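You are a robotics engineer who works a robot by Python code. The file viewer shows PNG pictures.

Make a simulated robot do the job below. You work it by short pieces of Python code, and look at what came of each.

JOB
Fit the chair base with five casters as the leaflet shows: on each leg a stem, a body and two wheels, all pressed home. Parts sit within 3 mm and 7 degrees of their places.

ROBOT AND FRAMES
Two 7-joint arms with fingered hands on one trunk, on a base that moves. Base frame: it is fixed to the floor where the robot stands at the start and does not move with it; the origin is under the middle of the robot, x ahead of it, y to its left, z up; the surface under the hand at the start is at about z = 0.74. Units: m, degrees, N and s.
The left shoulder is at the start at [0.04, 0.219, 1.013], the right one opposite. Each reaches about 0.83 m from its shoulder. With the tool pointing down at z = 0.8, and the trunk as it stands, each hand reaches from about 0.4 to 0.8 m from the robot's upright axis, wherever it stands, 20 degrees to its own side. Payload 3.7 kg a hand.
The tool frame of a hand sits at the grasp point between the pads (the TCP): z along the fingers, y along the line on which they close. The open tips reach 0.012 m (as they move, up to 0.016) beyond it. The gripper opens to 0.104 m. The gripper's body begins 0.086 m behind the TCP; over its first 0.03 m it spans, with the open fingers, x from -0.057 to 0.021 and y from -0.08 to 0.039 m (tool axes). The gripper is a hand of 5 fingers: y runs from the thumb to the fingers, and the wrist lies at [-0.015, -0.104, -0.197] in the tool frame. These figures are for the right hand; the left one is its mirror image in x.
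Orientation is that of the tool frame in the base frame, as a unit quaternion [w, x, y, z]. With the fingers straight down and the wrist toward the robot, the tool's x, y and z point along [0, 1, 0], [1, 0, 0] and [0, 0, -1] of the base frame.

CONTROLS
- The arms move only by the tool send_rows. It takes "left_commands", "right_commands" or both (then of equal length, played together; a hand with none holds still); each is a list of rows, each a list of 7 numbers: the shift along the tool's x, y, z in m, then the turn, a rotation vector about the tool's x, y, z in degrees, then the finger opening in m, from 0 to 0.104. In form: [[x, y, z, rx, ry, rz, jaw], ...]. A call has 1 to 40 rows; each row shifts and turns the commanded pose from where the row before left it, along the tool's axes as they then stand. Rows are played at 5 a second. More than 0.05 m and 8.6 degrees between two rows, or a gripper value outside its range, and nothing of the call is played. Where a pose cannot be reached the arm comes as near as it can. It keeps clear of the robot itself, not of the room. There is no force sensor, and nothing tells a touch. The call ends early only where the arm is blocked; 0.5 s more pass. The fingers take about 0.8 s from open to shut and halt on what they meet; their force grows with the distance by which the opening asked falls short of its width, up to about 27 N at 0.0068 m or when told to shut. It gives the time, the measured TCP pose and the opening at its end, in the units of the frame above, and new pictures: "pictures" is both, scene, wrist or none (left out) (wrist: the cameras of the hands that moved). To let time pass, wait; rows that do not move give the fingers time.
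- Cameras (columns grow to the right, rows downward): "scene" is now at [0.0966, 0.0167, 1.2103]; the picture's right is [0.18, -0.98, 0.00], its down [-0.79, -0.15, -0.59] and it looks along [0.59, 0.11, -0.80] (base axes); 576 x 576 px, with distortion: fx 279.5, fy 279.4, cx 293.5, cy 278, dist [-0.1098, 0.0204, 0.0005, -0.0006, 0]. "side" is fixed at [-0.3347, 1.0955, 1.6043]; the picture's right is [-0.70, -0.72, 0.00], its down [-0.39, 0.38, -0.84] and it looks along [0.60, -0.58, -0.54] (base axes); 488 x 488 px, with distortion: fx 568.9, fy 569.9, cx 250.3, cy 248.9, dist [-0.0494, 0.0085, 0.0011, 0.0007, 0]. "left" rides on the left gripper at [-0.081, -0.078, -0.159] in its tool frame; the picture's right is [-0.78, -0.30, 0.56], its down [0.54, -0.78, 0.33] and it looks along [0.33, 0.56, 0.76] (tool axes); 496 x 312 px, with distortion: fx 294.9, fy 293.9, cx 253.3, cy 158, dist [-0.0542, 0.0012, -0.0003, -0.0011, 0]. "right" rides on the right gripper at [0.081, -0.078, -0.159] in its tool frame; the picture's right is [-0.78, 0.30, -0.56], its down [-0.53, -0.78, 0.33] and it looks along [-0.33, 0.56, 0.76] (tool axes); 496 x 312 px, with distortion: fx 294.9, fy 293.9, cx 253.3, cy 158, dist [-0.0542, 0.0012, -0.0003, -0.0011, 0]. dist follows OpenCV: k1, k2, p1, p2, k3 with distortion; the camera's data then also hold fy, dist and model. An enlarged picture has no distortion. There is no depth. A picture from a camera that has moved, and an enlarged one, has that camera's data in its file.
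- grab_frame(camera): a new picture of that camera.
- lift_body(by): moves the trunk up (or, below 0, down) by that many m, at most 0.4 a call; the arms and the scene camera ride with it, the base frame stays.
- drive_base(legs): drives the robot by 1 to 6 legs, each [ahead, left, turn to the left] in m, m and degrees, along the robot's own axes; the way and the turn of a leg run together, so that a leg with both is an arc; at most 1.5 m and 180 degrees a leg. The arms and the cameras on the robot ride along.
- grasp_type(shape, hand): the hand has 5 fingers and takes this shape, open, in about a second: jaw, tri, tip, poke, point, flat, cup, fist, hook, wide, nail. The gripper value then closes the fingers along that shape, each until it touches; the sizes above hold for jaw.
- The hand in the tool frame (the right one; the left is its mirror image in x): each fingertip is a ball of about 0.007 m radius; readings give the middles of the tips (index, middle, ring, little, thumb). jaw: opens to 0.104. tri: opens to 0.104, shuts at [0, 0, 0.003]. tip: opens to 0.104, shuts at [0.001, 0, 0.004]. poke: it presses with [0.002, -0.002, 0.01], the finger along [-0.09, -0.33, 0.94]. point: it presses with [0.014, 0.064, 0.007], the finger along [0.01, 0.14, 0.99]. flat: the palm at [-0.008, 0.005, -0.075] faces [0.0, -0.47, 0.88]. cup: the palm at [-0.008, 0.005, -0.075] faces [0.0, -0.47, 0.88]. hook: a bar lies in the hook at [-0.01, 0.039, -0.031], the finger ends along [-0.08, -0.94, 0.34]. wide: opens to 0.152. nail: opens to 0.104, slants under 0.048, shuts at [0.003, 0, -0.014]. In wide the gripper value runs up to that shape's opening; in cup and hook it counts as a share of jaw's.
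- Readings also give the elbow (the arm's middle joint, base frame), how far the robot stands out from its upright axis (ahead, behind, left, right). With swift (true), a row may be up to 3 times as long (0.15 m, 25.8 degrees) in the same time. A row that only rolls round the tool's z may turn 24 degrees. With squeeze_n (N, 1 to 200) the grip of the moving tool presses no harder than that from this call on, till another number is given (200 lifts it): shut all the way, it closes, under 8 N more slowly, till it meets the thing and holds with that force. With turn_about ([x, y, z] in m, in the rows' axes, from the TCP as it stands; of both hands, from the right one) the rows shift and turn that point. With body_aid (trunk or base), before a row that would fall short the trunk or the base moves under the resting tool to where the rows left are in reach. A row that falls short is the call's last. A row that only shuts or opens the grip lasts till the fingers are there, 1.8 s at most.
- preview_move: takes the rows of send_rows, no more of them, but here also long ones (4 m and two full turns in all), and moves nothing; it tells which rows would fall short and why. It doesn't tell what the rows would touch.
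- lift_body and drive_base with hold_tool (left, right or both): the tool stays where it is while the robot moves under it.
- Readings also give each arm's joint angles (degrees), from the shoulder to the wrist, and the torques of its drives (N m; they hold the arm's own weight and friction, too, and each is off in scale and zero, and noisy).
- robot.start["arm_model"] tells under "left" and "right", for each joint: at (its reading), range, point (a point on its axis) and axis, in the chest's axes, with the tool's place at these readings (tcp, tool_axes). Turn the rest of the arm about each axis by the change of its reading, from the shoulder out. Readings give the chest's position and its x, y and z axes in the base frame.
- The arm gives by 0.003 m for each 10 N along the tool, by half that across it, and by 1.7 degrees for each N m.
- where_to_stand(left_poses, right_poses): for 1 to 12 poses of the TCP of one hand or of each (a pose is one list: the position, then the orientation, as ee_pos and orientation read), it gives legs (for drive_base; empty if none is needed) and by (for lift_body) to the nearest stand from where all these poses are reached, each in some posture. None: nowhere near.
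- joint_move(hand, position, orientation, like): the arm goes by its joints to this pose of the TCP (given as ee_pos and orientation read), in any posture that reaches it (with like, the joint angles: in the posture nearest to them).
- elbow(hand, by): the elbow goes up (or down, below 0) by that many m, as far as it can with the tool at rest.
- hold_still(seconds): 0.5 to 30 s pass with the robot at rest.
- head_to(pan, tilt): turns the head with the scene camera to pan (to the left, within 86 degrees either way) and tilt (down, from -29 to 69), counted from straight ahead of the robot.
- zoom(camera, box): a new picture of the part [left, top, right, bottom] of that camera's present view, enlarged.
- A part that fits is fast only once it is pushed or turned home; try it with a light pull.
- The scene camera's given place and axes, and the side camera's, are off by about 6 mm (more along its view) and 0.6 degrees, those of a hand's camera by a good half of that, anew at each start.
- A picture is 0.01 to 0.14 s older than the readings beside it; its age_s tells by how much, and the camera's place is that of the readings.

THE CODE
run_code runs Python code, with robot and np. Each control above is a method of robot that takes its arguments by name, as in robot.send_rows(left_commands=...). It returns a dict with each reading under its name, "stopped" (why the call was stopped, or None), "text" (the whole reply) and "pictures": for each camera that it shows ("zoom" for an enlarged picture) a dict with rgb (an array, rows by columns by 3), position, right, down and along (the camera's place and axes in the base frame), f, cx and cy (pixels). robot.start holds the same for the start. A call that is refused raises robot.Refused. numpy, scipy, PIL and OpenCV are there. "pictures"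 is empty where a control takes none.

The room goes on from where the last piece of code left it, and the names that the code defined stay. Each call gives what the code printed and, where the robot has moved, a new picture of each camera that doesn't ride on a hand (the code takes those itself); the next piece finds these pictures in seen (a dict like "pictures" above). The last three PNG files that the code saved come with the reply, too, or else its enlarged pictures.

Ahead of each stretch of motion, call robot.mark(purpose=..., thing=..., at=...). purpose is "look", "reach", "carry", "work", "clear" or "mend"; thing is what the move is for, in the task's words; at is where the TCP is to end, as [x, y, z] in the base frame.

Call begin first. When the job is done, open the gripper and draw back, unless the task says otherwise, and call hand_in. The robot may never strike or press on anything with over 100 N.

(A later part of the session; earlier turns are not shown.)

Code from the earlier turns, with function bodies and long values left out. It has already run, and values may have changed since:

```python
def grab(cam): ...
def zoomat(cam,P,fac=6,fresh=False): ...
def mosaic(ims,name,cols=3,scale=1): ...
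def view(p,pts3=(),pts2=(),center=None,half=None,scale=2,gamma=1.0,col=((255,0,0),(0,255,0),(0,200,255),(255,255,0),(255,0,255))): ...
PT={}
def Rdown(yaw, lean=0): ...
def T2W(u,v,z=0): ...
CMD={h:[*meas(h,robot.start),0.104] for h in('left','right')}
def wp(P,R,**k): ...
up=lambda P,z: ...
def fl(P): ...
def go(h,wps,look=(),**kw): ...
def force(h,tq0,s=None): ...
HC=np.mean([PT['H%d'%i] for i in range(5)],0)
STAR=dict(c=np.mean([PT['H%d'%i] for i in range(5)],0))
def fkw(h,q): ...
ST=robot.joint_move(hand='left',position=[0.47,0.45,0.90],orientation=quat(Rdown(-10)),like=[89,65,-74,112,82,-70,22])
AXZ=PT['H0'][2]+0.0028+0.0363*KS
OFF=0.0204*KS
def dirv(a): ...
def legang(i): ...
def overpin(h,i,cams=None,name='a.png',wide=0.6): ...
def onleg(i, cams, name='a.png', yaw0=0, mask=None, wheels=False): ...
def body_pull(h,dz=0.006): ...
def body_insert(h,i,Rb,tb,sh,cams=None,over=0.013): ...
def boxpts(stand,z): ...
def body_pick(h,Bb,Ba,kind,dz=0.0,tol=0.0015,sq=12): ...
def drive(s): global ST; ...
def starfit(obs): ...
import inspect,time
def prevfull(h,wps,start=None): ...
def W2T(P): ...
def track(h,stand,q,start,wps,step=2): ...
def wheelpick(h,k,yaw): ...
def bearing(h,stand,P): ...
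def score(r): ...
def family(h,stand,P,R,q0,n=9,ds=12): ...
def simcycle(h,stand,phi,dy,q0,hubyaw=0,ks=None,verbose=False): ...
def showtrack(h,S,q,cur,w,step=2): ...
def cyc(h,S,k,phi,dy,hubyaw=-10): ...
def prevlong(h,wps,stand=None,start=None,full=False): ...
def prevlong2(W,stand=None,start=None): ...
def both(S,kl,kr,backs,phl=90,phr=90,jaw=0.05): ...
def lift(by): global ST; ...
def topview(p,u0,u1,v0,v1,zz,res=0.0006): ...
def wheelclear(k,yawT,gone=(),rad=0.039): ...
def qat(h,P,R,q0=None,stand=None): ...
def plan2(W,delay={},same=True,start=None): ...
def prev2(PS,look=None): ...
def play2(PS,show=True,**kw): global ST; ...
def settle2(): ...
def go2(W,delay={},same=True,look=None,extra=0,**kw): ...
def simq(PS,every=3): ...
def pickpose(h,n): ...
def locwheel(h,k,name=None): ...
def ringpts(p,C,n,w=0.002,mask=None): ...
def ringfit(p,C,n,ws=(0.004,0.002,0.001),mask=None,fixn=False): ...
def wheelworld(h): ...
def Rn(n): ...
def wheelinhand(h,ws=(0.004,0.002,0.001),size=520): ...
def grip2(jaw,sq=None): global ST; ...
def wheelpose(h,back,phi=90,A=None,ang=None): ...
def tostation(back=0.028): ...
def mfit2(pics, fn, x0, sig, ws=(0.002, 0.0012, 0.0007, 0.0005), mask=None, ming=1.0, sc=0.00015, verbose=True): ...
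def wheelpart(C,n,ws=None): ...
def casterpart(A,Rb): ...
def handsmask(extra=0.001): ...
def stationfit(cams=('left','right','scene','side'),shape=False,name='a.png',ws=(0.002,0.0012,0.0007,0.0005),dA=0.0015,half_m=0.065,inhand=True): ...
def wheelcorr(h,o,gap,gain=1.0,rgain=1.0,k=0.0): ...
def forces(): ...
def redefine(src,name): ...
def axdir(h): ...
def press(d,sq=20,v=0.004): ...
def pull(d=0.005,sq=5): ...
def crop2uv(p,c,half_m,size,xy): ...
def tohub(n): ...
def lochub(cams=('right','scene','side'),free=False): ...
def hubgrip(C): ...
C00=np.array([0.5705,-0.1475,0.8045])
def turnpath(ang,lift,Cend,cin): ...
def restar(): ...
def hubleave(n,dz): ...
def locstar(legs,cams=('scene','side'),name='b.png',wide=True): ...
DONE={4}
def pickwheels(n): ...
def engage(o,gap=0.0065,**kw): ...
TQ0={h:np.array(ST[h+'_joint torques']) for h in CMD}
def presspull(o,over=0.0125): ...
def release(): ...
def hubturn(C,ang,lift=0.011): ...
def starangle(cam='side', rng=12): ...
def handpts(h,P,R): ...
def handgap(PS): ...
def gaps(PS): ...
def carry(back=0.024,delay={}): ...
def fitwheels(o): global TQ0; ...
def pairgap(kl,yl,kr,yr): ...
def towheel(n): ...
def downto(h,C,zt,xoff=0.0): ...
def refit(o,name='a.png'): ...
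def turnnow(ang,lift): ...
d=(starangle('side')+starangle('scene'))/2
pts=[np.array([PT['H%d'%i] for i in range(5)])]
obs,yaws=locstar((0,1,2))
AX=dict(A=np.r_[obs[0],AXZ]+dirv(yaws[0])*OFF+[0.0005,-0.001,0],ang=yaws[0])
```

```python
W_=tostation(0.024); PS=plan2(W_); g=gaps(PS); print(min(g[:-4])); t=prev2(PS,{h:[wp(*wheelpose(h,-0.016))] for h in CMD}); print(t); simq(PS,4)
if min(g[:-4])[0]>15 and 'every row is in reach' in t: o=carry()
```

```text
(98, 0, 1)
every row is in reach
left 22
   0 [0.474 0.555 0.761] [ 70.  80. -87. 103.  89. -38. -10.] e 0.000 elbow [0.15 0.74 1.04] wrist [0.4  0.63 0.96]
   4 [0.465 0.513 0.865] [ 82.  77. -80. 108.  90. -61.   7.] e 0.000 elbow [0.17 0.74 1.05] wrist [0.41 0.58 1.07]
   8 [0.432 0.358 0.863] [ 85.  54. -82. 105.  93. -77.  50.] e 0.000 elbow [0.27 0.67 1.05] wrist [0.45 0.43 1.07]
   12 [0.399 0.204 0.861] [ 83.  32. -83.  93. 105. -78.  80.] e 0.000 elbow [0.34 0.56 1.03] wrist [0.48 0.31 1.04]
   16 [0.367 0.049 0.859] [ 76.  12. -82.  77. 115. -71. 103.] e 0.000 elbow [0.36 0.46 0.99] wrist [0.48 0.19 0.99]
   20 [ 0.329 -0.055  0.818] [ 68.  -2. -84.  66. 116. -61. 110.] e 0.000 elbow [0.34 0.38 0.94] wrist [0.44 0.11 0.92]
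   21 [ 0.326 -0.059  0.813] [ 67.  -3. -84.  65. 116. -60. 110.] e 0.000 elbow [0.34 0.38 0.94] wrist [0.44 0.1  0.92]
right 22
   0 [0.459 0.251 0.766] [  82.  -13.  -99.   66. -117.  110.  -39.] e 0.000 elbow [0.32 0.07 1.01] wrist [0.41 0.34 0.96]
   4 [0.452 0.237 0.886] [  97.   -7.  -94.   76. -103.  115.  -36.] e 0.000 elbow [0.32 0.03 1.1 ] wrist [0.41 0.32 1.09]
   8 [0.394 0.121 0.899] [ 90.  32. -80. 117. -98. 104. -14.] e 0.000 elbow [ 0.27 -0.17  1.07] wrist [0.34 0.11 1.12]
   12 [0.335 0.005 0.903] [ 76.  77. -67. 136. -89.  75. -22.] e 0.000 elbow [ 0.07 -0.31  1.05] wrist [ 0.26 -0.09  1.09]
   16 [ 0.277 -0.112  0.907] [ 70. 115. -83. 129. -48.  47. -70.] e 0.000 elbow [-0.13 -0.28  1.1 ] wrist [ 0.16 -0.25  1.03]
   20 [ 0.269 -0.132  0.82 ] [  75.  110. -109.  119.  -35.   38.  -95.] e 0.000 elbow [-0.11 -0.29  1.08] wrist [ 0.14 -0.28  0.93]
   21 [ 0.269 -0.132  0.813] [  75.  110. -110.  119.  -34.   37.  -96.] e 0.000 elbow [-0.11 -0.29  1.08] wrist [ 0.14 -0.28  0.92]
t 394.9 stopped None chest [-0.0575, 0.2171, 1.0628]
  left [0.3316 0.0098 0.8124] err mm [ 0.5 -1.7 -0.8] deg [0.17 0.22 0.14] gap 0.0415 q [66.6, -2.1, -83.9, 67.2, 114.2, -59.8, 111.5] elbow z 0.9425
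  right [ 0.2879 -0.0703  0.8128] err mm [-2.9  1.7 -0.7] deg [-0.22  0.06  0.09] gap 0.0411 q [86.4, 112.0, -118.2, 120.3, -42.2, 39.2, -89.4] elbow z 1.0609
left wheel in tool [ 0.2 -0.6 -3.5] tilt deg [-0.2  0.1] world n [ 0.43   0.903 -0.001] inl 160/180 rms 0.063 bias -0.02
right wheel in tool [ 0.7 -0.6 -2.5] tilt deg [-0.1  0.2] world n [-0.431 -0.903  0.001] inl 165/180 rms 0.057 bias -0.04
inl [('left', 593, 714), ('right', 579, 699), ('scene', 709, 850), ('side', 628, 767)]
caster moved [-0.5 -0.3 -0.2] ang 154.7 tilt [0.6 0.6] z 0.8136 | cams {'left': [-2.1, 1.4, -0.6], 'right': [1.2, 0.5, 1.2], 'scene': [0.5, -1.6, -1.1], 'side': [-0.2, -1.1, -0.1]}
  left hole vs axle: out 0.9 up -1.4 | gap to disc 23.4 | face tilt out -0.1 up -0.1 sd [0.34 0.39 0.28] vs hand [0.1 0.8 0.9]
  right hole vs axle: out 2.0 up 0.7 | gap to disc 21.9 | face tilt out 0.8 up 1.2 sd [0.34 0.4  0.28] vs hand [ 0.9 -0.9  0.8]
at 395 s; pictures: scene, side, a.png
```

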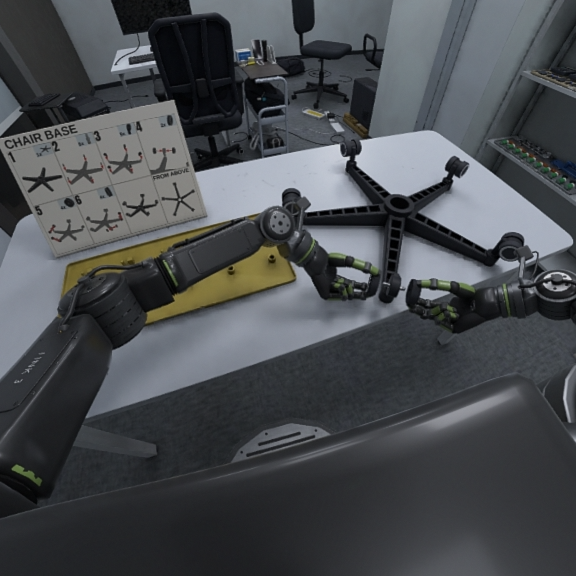

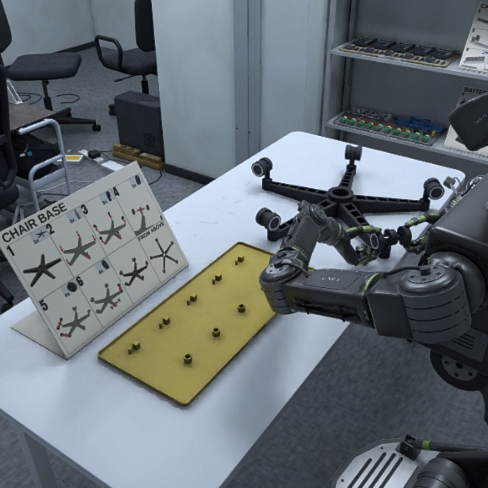

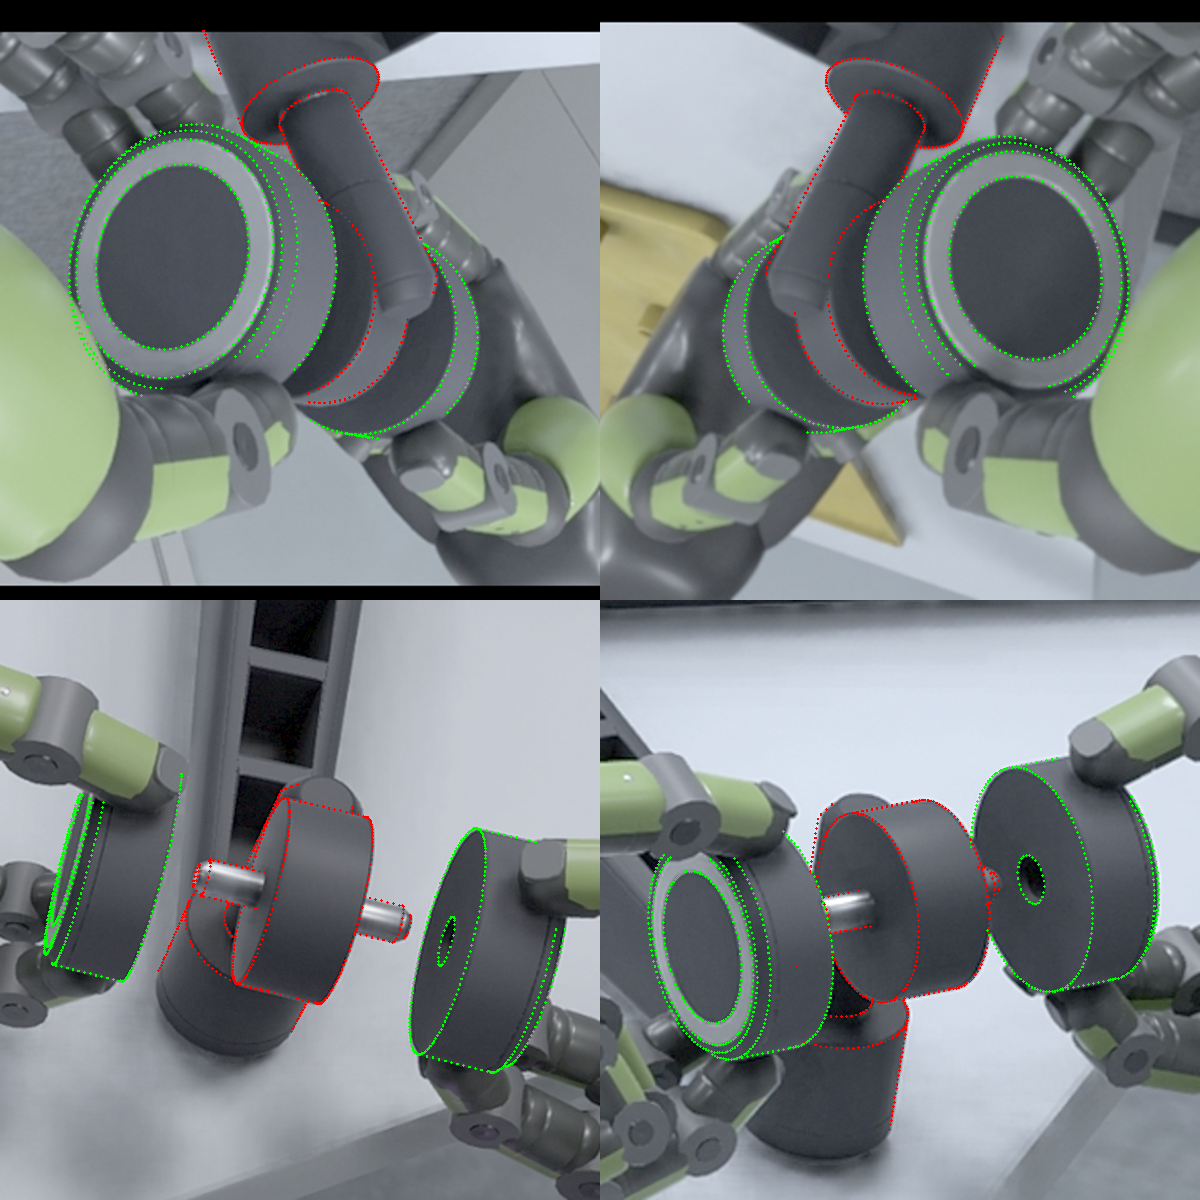

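```python
def presspull(o,over=0.0125):
    press({h:o[h+'_e'][1]+over for h in CMD},sq=22)
    o=stationfit(ws=(0.0025,0.0015,0.001,0.0005),name=None); o=refit(o,'b.png')
    if all(o[h+'_e'][1]<0.0014 for h in CMD):
        pull(); o=stationfit(ws=(0.002,0.0012,0.0007,0.0005))
    else: print('NOT HOME')
    return o
o=fitwheels(o)
```

```text
t 396.5 stopped None chest [-0.0585, 0.2176, 1.0605]
  left [ 0.3256 -0.0051  0.8144] err mm [ 0.8 -0.9  0.1] deg [ 0.12  0.27 -0.04] gap 0.0413 q [67.8, -4.2, -85.5, 66.4, 115.3, -58.2, 112.4] elbow z 0.943
  right [ 0.298  -0.0603  0.8125] err mm [-0.7 -1.6 -0.1] deg [-0.05 -0.17 -0.54] gap 0.0411 q [87.5, 110.0, -119.4, 120.7, -41.4, 37.1, -89.0] elbow z 1.0554
F (out,axle,up) {'left': [-1.3, 0.7, -1.2], 'right': [-0.7, -0.5, 1.0]}
left wheel in tool [ 0.2 -0.7 -3.5] tilt deg [-0.3 -0. ] world n [0.434 0.901 0.   ] inl 164/178 rms 0.065 bias -0.02
right wheel in tool [ 0.6 -0.5 -2.5] tilt deg [0.3 0.2] world n [-0.426 -0.905 -0.016] inl 165/180 rms 0.055 bias -0.04
inl [('left', 562, 637), ('right', 512, 588), ('scene', 619, 729), ('side', 578, 672)]
caster moved [0.6 0.2 0.3] ang 154.6 tilt [0.4 1.5] z 0.8139 | cams {'left': [-1.6, 0.1, -1.4], 'right': [-0.5, 1.5, 1.1], 'scene': [0.6, -1.7, -1.2], 'side': [-0.0, -1.1, -0.2]}
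  left hole vs axle: out -0.5 up 0.0 | gap to disc 6.2 | face tilt out -0.1 up 0.3 sd [0.34 0.4  0.28] vs hand [ 0.8 -0.9 -0.7]
  right hole vs axle: out -0.3 up -0.2 | gap to disc 8.7 | face tilt out 0.3 up -0.5 sd [0.34 0.41 0.28] vs hand [-1.6  1.4 -0.4]
t 398.0 stopped None chest [-0.0595, 0.2165, 1.0611]
  left [ 0.3231 -0.0125  0.8147] err mm [6.2 8.5 0.3] deg [0.38 0.32 0.53] gap 0.0394 q [67.7, -5.3, -85.6, 65.6, 114.6, -57.8, 113.3] elbow z 0.9438
  right [ 0.3024 -0.0499  0.8107] err mm [ -5.4 -10.4  -1.9] deg [ 0.02  0.   -0.54] gap 0.0391 q [86.7, 108.1, -119.1, 121.4, -42.0, 34.8, -87.2] elbow z 1.0591
F (out,axle,up) {'left': [-6.0, 24.3, -5.9], 'right': [-1.8, -24.5, 2.1]}
[[-0.0094, 0.0256, 0.0042], [0.009, 0.0272, 0.003], [0.0254, -0.004, -0.066], [0.0369, -0.0062, -0.0703], [0.0001, -0.0297, 0.0027]] [[0.0096, 0.0253, 0.0038], [-0.0089, 0.0247, 0.0033], [-0.0251, -0.0042, -0.0653], [-0.037, -0.0056, -0.0702], [-0.0005, -0.0308, 0.0029]]
left wheel in tool [ 0.5 -1.5 -5.5] tilt deg [-1.5  0.4] world n [ 0.443  0.896 -0.004] inl 154/170 rms 0.062 bias -0.01
right wheel in tool [ 1.1 -1.8 -4.8] tilt deg [-0.3 -0.5] world n [-0.436 -0.9   -0.005] inl 150/177 rms 0.060 bias -0.03
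inl [('left', 520, 585), ('right', 497, 564), ('scene', 457, 566), ('side', 495, 588)]
caster moved [ 0.7 -0.4  0. ] ang 156.1 tilt [-0.   2.6] z 0.8139 | cams {'left': [-0.9, 1.2, -2.2], 'right': [-0.6, 1.0, 1.6], 'scene': [0.6, -1.8, -1.1], 'side': [-0.2, -1.2, -0.2]}
  left hole vs axle: out -0.4 up 0.4 | gap to disc 1.4 | face tilt out -2.5 up 1.0 sd [0.35 0.4  0.28] vs hand [ 0.9  1.2 -0.7]
  right hole vs axle: out 0.3 up -0.2 | gap to disc 0.5 | face tilt out 2.7 up -0.7 sd [0.34 0.41 0.28] vs hand [-0.1 -0.5  0.5]
left wheel in tool [ 0.4 -1.5 -5.5] tilt deg [-1.5  0.5] world n [ 0.444  0.896 -0.005] inl 146/170 rms 0.059 bias -0.02
right wheel in tool [ 1.  -1.8 -4.6] tilt deg [-0.3 -0.5] world n [-0.436 -0.9   -0.004] inl 158/177 rms 0.056 bias -0.05
inl [('left', 494, 538), ('right', 466, 535), ('scene', 502, 570), ('side', 503, 590)]
caster moved [-0.3  0.2 -0. ] ang 152.3 tilt [-0.1  0.7] z 0.8140 | cams {'left': [-1.1, 1.1, -2.4], 'right': [-0.5, 0.4, 1.7], 'scene': [0.3, -1.6, -0.7], 'side': [-0.1, -1.1, -0.2]}
  left hole vs axle: out -0.1 up 0.1 | gap to disc 1.1 | face tilt out 1.6 up 0.2 sd [0.35 0.4  0.28] vs hand [ 0.2  0.3 -0.1]
  right hole vs axle: out -0.8 up -0.3 | gap to disc 1.0 | face tilt out -1.3 up 0.1 sd [0.34 0.41 0.28] vs hand [ 0.  -0.2 -0.1]
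t 399.0 stopped None chest [-0.0569, 0.216, 1.0605]
  left [ 0.323  -0.0084  0.8143] err mm [-1.1 -1.  -0.1] deg [ 0.27  0.4  -0.26] gap 0.0424 q [67.6, -4.8, -85.3, 66.3, 114.6, -58.3, 112.9] elbow z 0.9433
  right [ 0.2997 -0.0538  0.8124] err mm [-0.4  0.5 -0.2] deg [ 0.07 -0.08  0.02] gap 0.0416 q [86.7, 108.9, -118.8, 121.3, -41.6, 36.1, -88.3] elbow z 1.0576
F (out,axle,up) {'left': [0.6, -3.0, 0.5], 'right': [-0.1, 3.9, 3.1]}
[[-0.0093, 0.0275, 0.0033], [0.0088, 0.028, 0.0038], [0.0254, -0.004, -0.066], [0.0369, -0.0062, -0.0703], [0.0001, -0.0297, 0.0027]] [[0.0082, 0.0277, 0.0043], [-0.0083, 0.0271, 0.0043], [-0.0251, -0.0033, -0.0662], [-0.0373, -0.0063, -0.071], [-0.0005, -0.0308, 0.0029]]
left wheel in tool [ 0.  -0.9 -3.2] tilt deg [-0.7 -0.1] world n [0.443 0.897 0.003] inl 164/180 rms 0.061 bias -0.03
right wheel in tool [ 1.1 -0.3 -2. ] tilt deg [-0.6 -0.2] world n [-0.433 -0.902 -0.011] inl 156/180 rms 0.057 bias -0.04
inl [('left', 514, 559), ('right', 503, 569), ('scene', 430, 499), ('side', 438, 513)]
caster moved [-0.7 -0.1 -0. ] ang 153.4 tilt [0.3 0.6] z 0.8140 | cams {'left': [-1.2, -0.5, -1.1], 'right': [-0.2, 2.1, 1.4], 'scene': [0.7, -1.8, -1.5], 'side': [-0.2, -1.1, -0.3]}
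  left hole vs axle: out 0.0 up 0.0 | gap to disc 1.1 | face tilt out 0.8 up 0.4 sd [0.35 0.4  0.28] vs hand [ 0.  -1.4  1.3]
  right hole vs axle: out -0.1 up 0.3 | gap to disc 1.3 | face tilt out -0.7 up -0.6 sd [0.35 0.41 0.28] vs hand [ 0.4  1.7 -0.4]
at 399 s; pictures: scene, side, c.png, b.png, a.png
```

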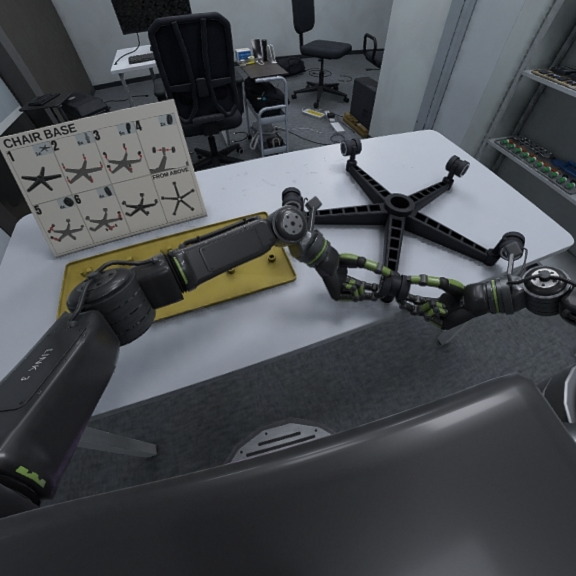

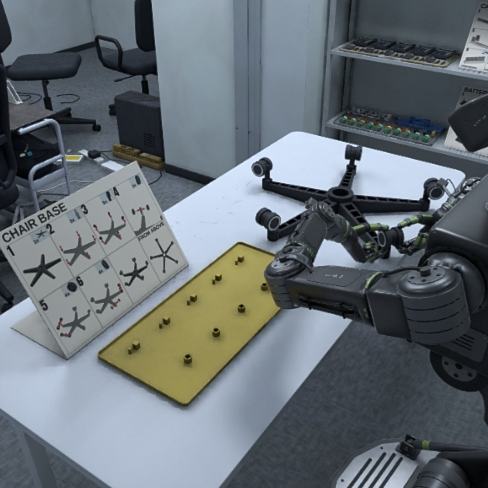

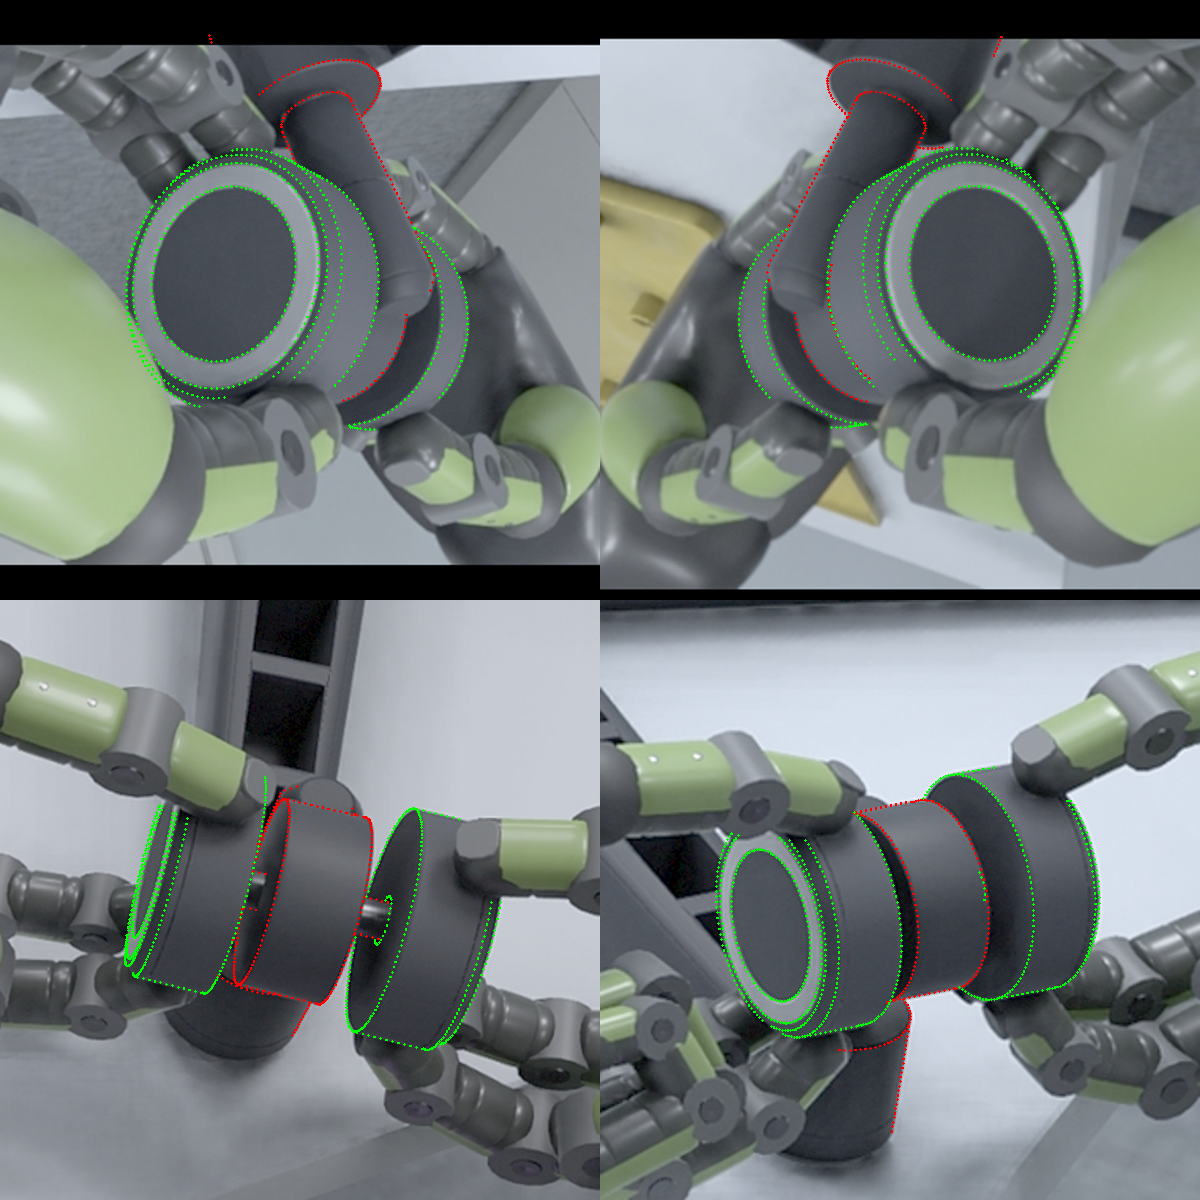

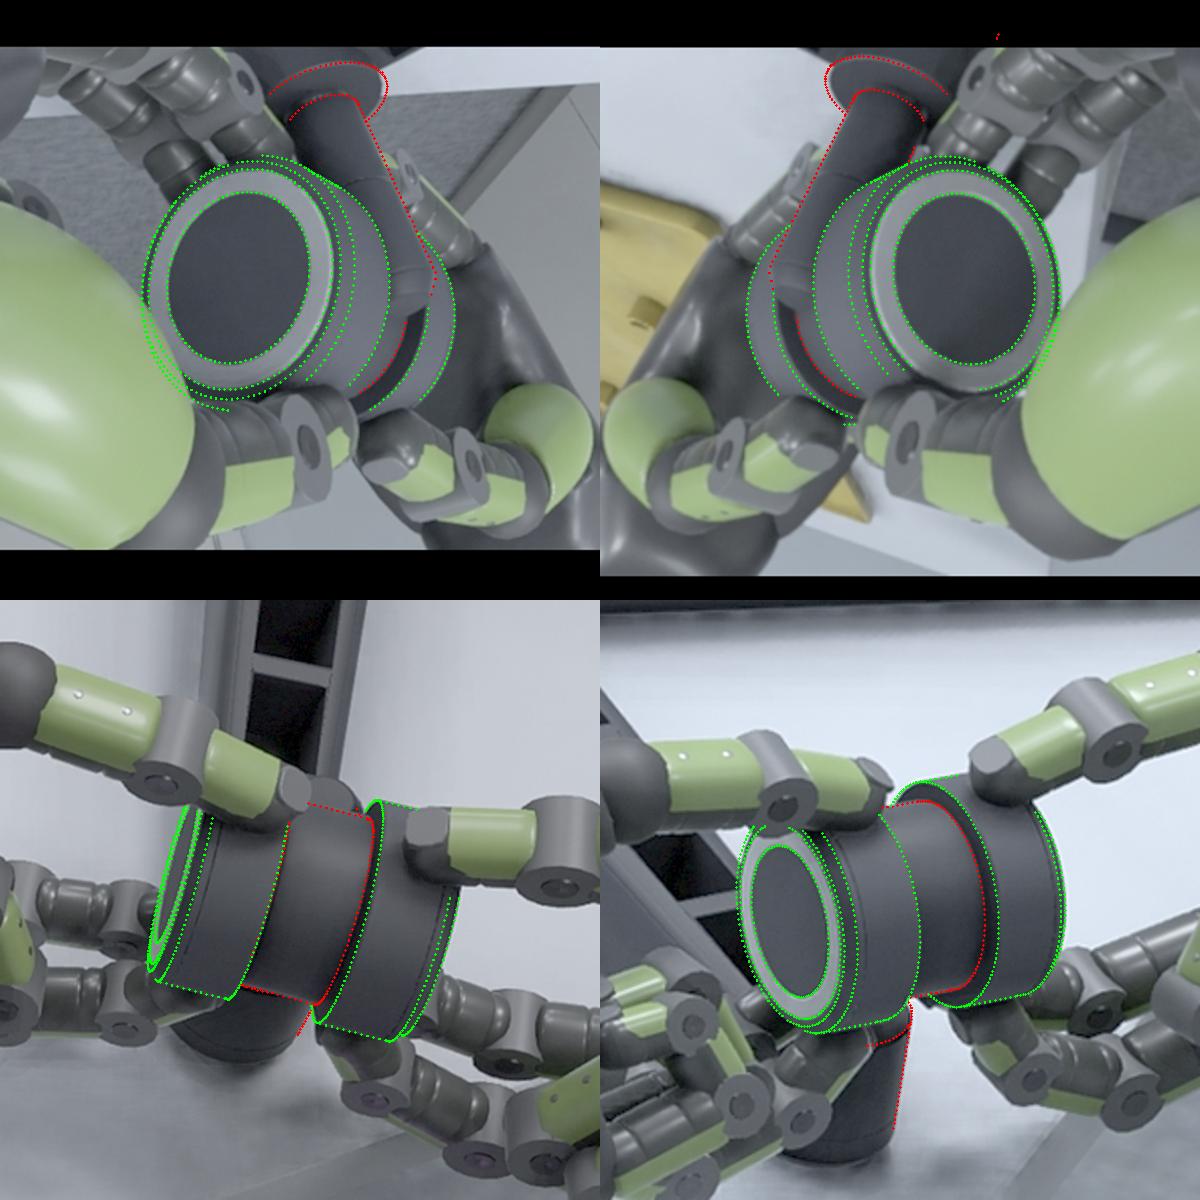

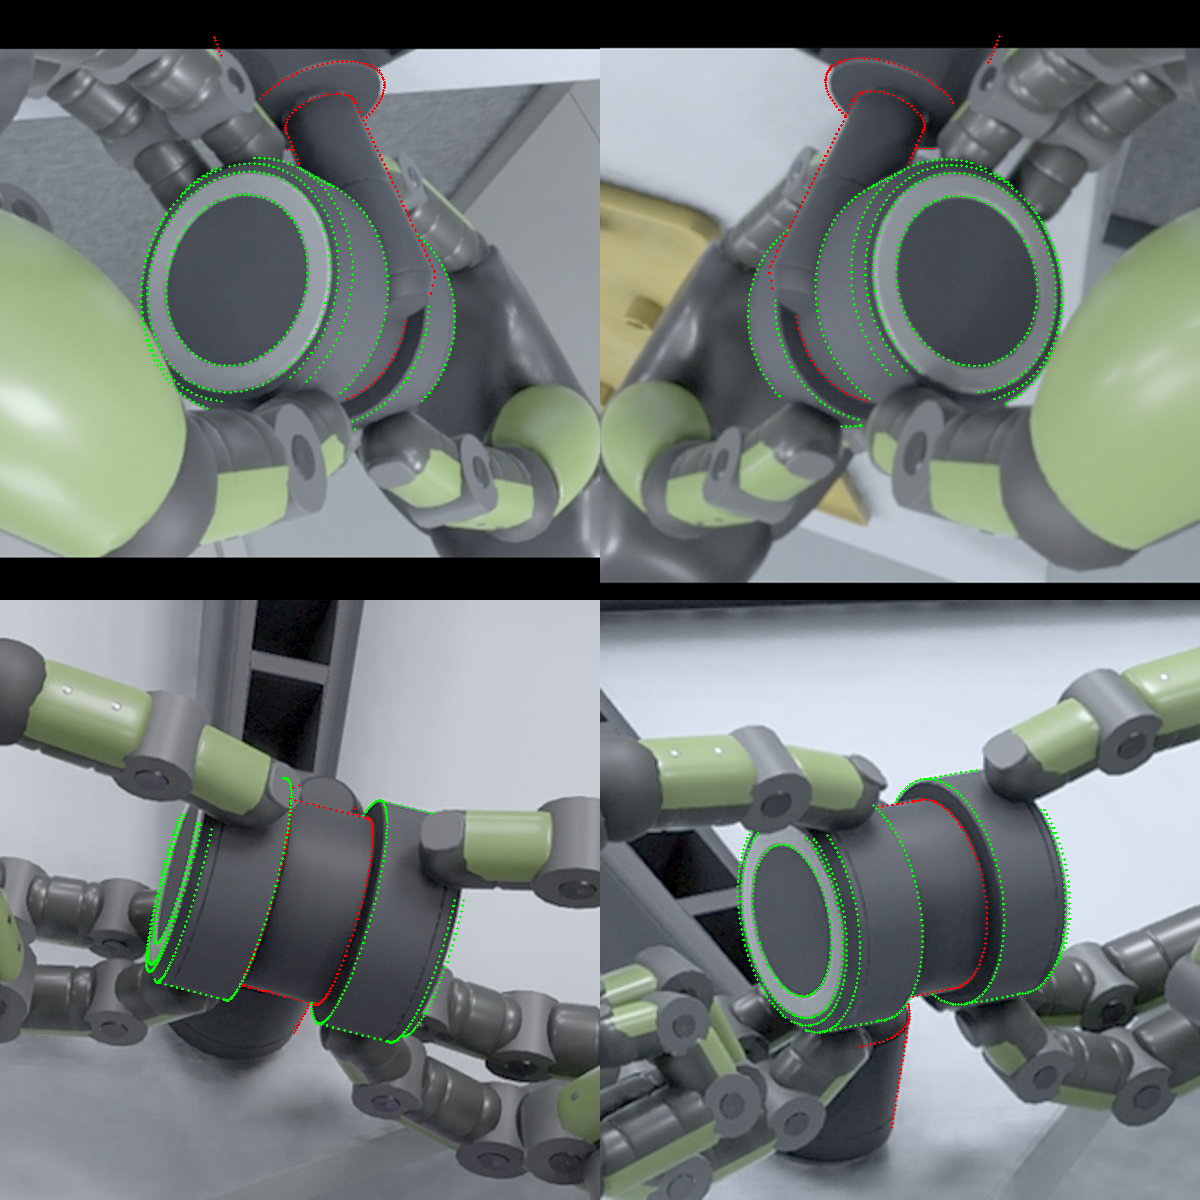

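```python
for k in range(2):
    for c in ('left','right','scene','side'): grab(c)
    o=refit(o,'a.png')
```

```text
left wheel in tool [ 0.1 -0.9 -3.1] tilt deg [-0.6 -0.2] world n [0.442 0.897 0.004] inl 164/180 rms 0.064 bias -0.03
right wheel in tool [ 1.1 -0.3 -2. ] tilt deg [-0.6 -0.2] world n [-0.432 -0.902 -0.01 ] inl 162/180 rms 0.057 bias -0.04
inl [('left', 513, 561), ('right', 506, 574), ('scene', 471, 578), ('side', 479, 586)]
caster moved [ 0.1  0.1 -0. ] ang 153.4 tilt [0.2 0.5] z 0.8141 | cams {'left': [-1.4, -0.8, -1.1], 'right': [0.1, 2.5, 1.3], 'scene': [0.7, -1.8, -1.4], 'side': [-0.3, -1.2, -0.2]}
  left hole vs axle: out -0.1 up 0.1 | gap to disc 1.0 | face tilt out 0.7 up 0.3 sd [0.35 0.4  0.28] vs hand [0.2 0.1 0.1]
  right hole vs axle: out -0.3 up -0.0 | gap to disc 1.0 | face tilt out -0.2 up -0.1 sd [0.34 0.41 0.28] vs hand [ 0.2  0.1 -0.1]
left wheel in tool [ 0.1 -0.9 -3.1] tilt deg [-0.6 -0.2] world n [0.441 0.897 0.004] inl 164/180 rms 0.064 bias -0.03
right wheel in tool [ 1.1 -0.3 -2. ] tilt deg [-0.6 -0.2] world n [-0.432 -0.902 -0.01 ] inl 161/180 rms 0.056 bias -0.04
inl [('left', 509, 555), ('right', 508, 578), ('scene', 470, 574), ('side', 468, 580)]
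caster moved [-0.1  0.  -0.1] ang 153.4 tilt [0.5 0.7] z 0.8141 | cams {'left': [-1.4, -0.8, -1.1], 'right': [0.1, 2.7, 1.3], 'scene': [0.6, -1.8, -1.3], 'side': [-0.3, -1.2, -0.2]}
  left hole vs axle: out -0.0 up 0.1 | gap to disc 1.0 | face tilt out 0.7 up 0.1 sd [0.35 0.4  0.28] vs hand [0.4 0.3 0.1]
  right hole vs axle: out -0.3 up 0.1 | gap to disc 1.0 | face tilt out -0.2 up 0.0 sd [0.34 0.41 0.28] vs hand [ 0.  -0.2  0.1]
at 399 s; pictures: a.png
```

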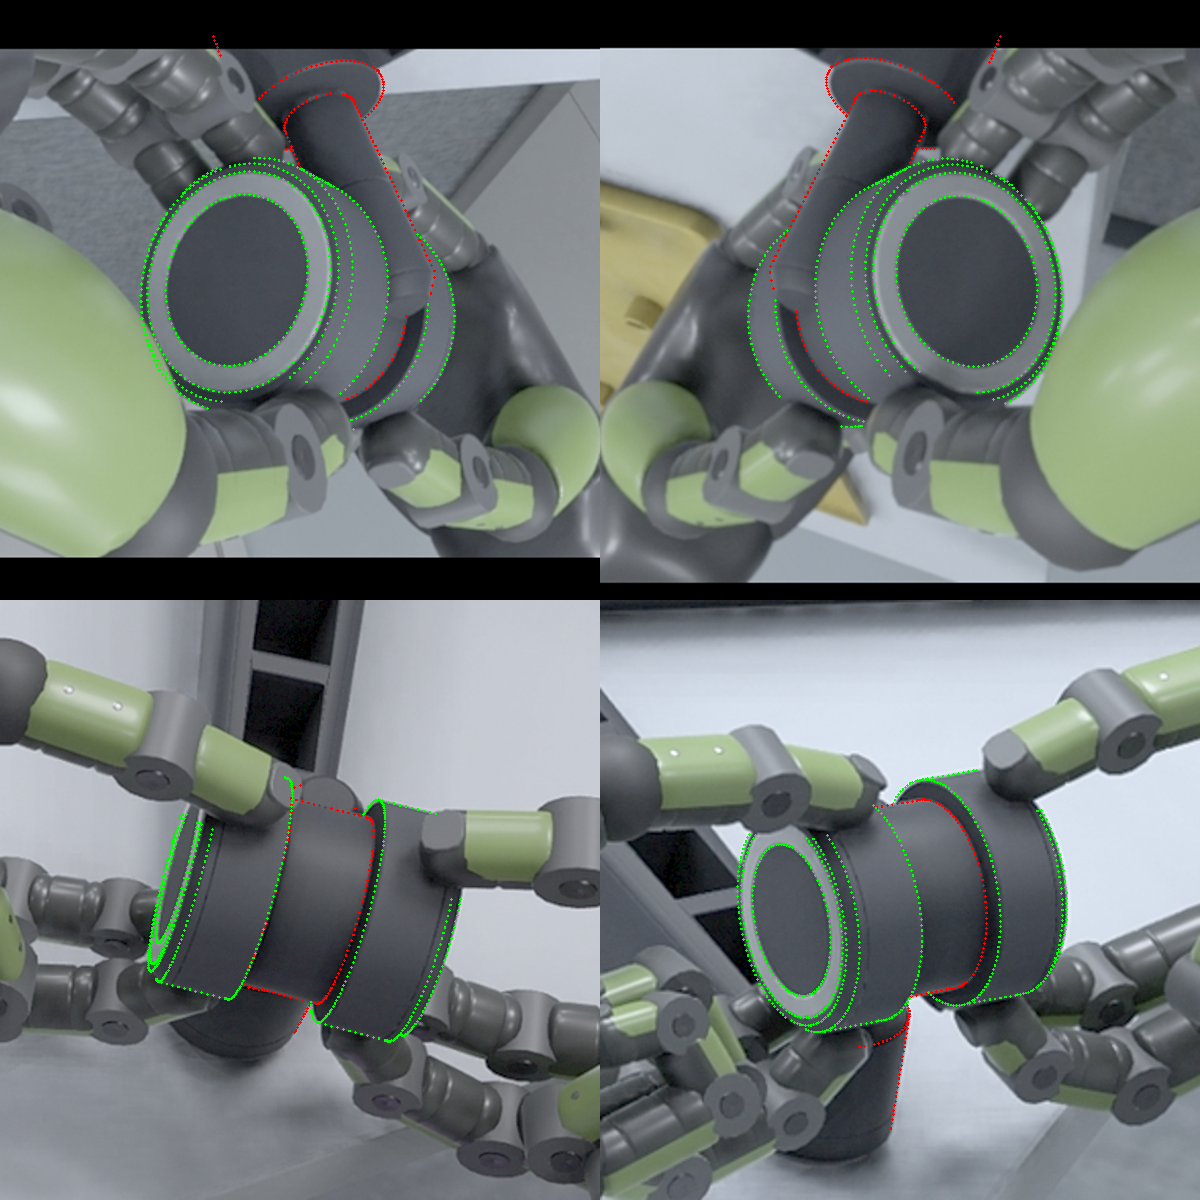

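```python
DONE.add(0)
release()
W_,LOOK=tohub(5)
P,R=CMD['left'][:2]; a=axdir('left'); Prest=np.r_[T2W(0.43,0.36)[:2],0.90]
W_['left']=[wp(up(P-a*0.04,0.05),R,r=0.05),wp(Prest,Rdown(25),jaw=0.09,w=8.2)]; LOOK['left']=[wp(Prest,Rdown(25))]*3
robot.mark(purpose='reach',thing='chair base',at=fl(W_['right'][-1]['P']))
go2(W_,look=LOOK)
hub,ims=lochub(); mosaic(ims,'a.png')
obs,yaws=locstar((0,1,2),wide=False); starfit(obs); print({i:round((yaws[i]-legang(i)+180)%360-180,1) for i in yaws},legang(0)%360,STAR)
```

```text
t 406.0 stopped None chest [-0.0576, 0.2189, 1.0658]
  left [0.3436 0.4409 0.9034] err mm [-0.6 -1.8  3.4] deg [0.06 0.42 0.14] gap 0.0893 q [108.2, 47.0, -102.6, 130.5, 63.8, -90.1, 101.9] elbow z 1.1356
  right [ 0.5664 -0.1448  0.8336] err mm [-1.8 -0.2  0.6] deg [ 0.07 -0.01 -0.12] gap 0.0971 q [87.0, 66.3, -92.3, 82.6, -108.3, 51.5, -149.6] elbow z 1.0587
inl [('right', 165, 264)]
right hub [ 0.5705 -0.1468] vs map [ 2.3 -2.3] in tool [-2.1  4.1 29.1]
inl [('scene', 190, 246)]
scene hub [ 0.5702 -0.1455] vs map [ 2.1 -1. ] in tool [-0.8  3.9 29.1]
inl [('side', 230, 307)]
side hub [ 0.5706 -0.1476] vs map [ 2.4 -3.1] in tool [-2.9  4.2 29.1]
inl [('scene', 628, 795), ('side', 554, 801)]
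leg 0 [ 0.3305 -0.0381] dxy [ 1.4 -0.3] ang 153.7
inl [('scene', 774, 870), ('side', 219, 392)]
leg 1 [0.5959 0.1156] dxy [ 0.  -0.2] ang 85.0
inl [('scene', 575, 882), ('side', 560, 869)]
leg 2 [ 0.8246 -0.0908] dxy [ 0.3 -0.4] ang 10.7
star fit res mm [0.83 0.5  0.37] moved [ 0.6 -0.3] turned 0.02
{0: np.float64(-2.3), 1: np.float64(1.1), 2: np.float64(-1.2)} 155.95258589133024 {'c': array([ 0.5688, -0.1449,  0.7745]), 'R': np.float64(0.26184723468530874), 'a': np.float64(-204.04741410866976)}
at 406 s; pictures: scene, side, a.png, b.png
```

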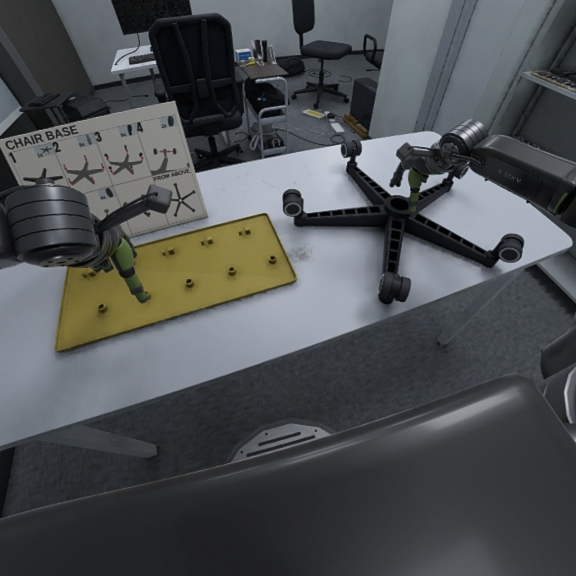

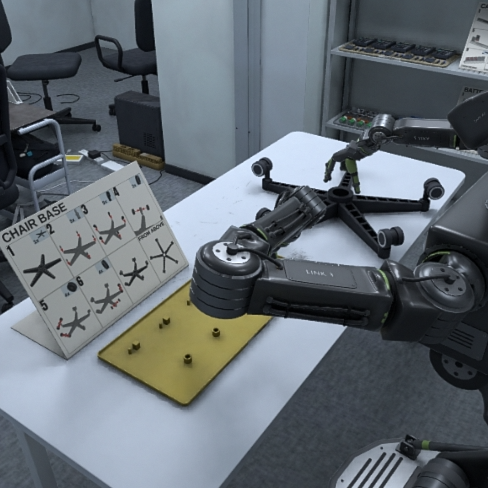

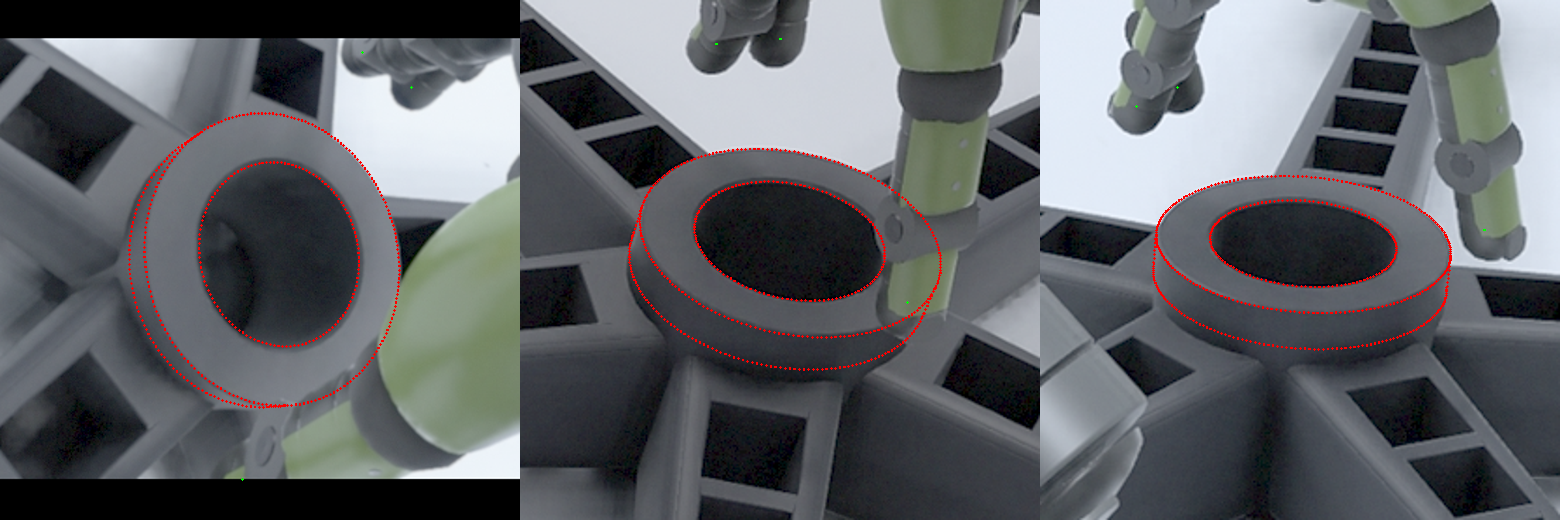

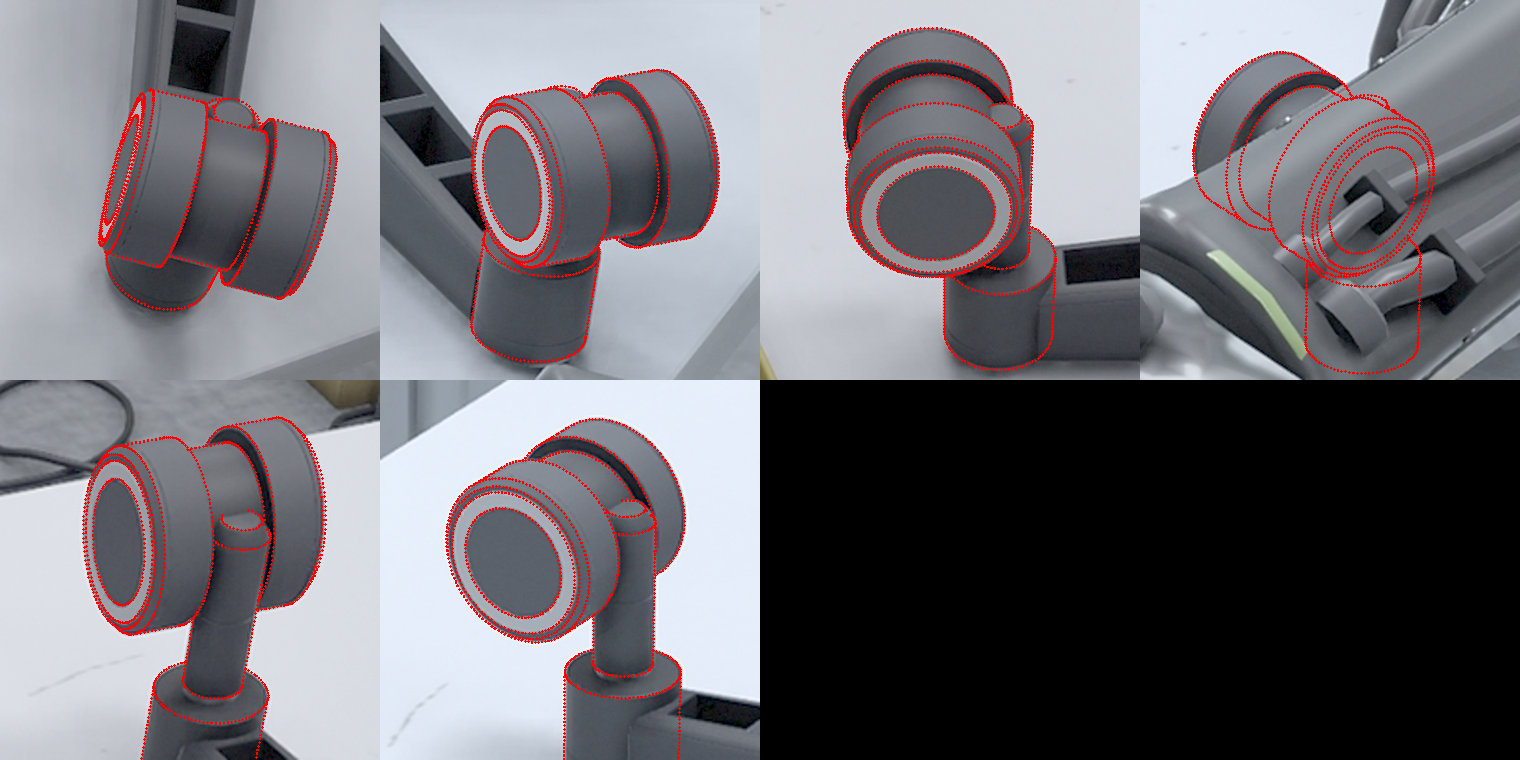

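```python
C=np.mean([hub[k] for k in hub],0); hubturn(C,-72.5,lift=0.0115)
STAR['a']-=72.5; STAR['c'][:2]=0.569,-0.1455; restar(); d=starangle('scene'); print('angle off',d)
STAR['a']+=d; restar(); print(legang(0)%360)
pts=[np.array([PT['H%d'%i] for i in range(5)])]
mosaic([view(zoomat('scene',HC,2.2),pts,scale=1.3),view(zoomat('side',HC,2.2),pts,scale=1.5)],'a.png')
```

```text
t 407.3 stopped None chest [-0.0576, 0.2189, 1.0658]
  right [ 0.5695 -0.1487  0.8013] err mm [-1.5 -2.7 -0.2] deg [ 0.05 -0.01 -0.14] gap 0.0939 q [83.4, 65.3, -93.1, 80.6, -109.6, 47.2, -149.0] elbow z 1.0498
hub in tool [ 2.   0.9 -3.2]
t 408.6 stopped None chest [-0.0578, 0.2188, 1.0658]
  right [ 0.569  -0.1489  0.8012] err mm [-2.1 -3.  -0.4] deg [ 0.04  0.04 -0.16] gap 0.0687 q [83.4, 65.3, -93.1, 80.7, -109.6, 47.3, -148.9] elbow z 1.0503
[[0.0092, 0.043, 0.0044], [-0.0088, 0.0421, 0.0031], [-0.0248, -0.0065, -0.0578], [-0.036, -0.0078, -0.0641], [0.0002, -0.0424, 0.003]]
t 413.1 stopped None chest [-0.0549, 0.2173, 1.0642]
  right [ 0.5685 -0.1459  0.8029] err mm [ -1.   -2.  -10.2] deg [ 0.14  0.34 -0.04] gap 0.0641 q [86.1, 47.1, -94.9, 71.6, -125.7, 91.8, -73.9] elbow z 1.0465
F [-3.8505  0.6721 28.5137] [[0.009, 0.0417, 0.0035], [-0.0084, 0.0417, 0.0041], [-0.0246, -0.0039, -0.0666], [-0.0368, -0.0062, -0.0704], [0.0002, -0.0424, 0.003]]
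angle off 0.7109405987847782
84.16352649011503
at 413 s; pictures: scene, side, a.png
```

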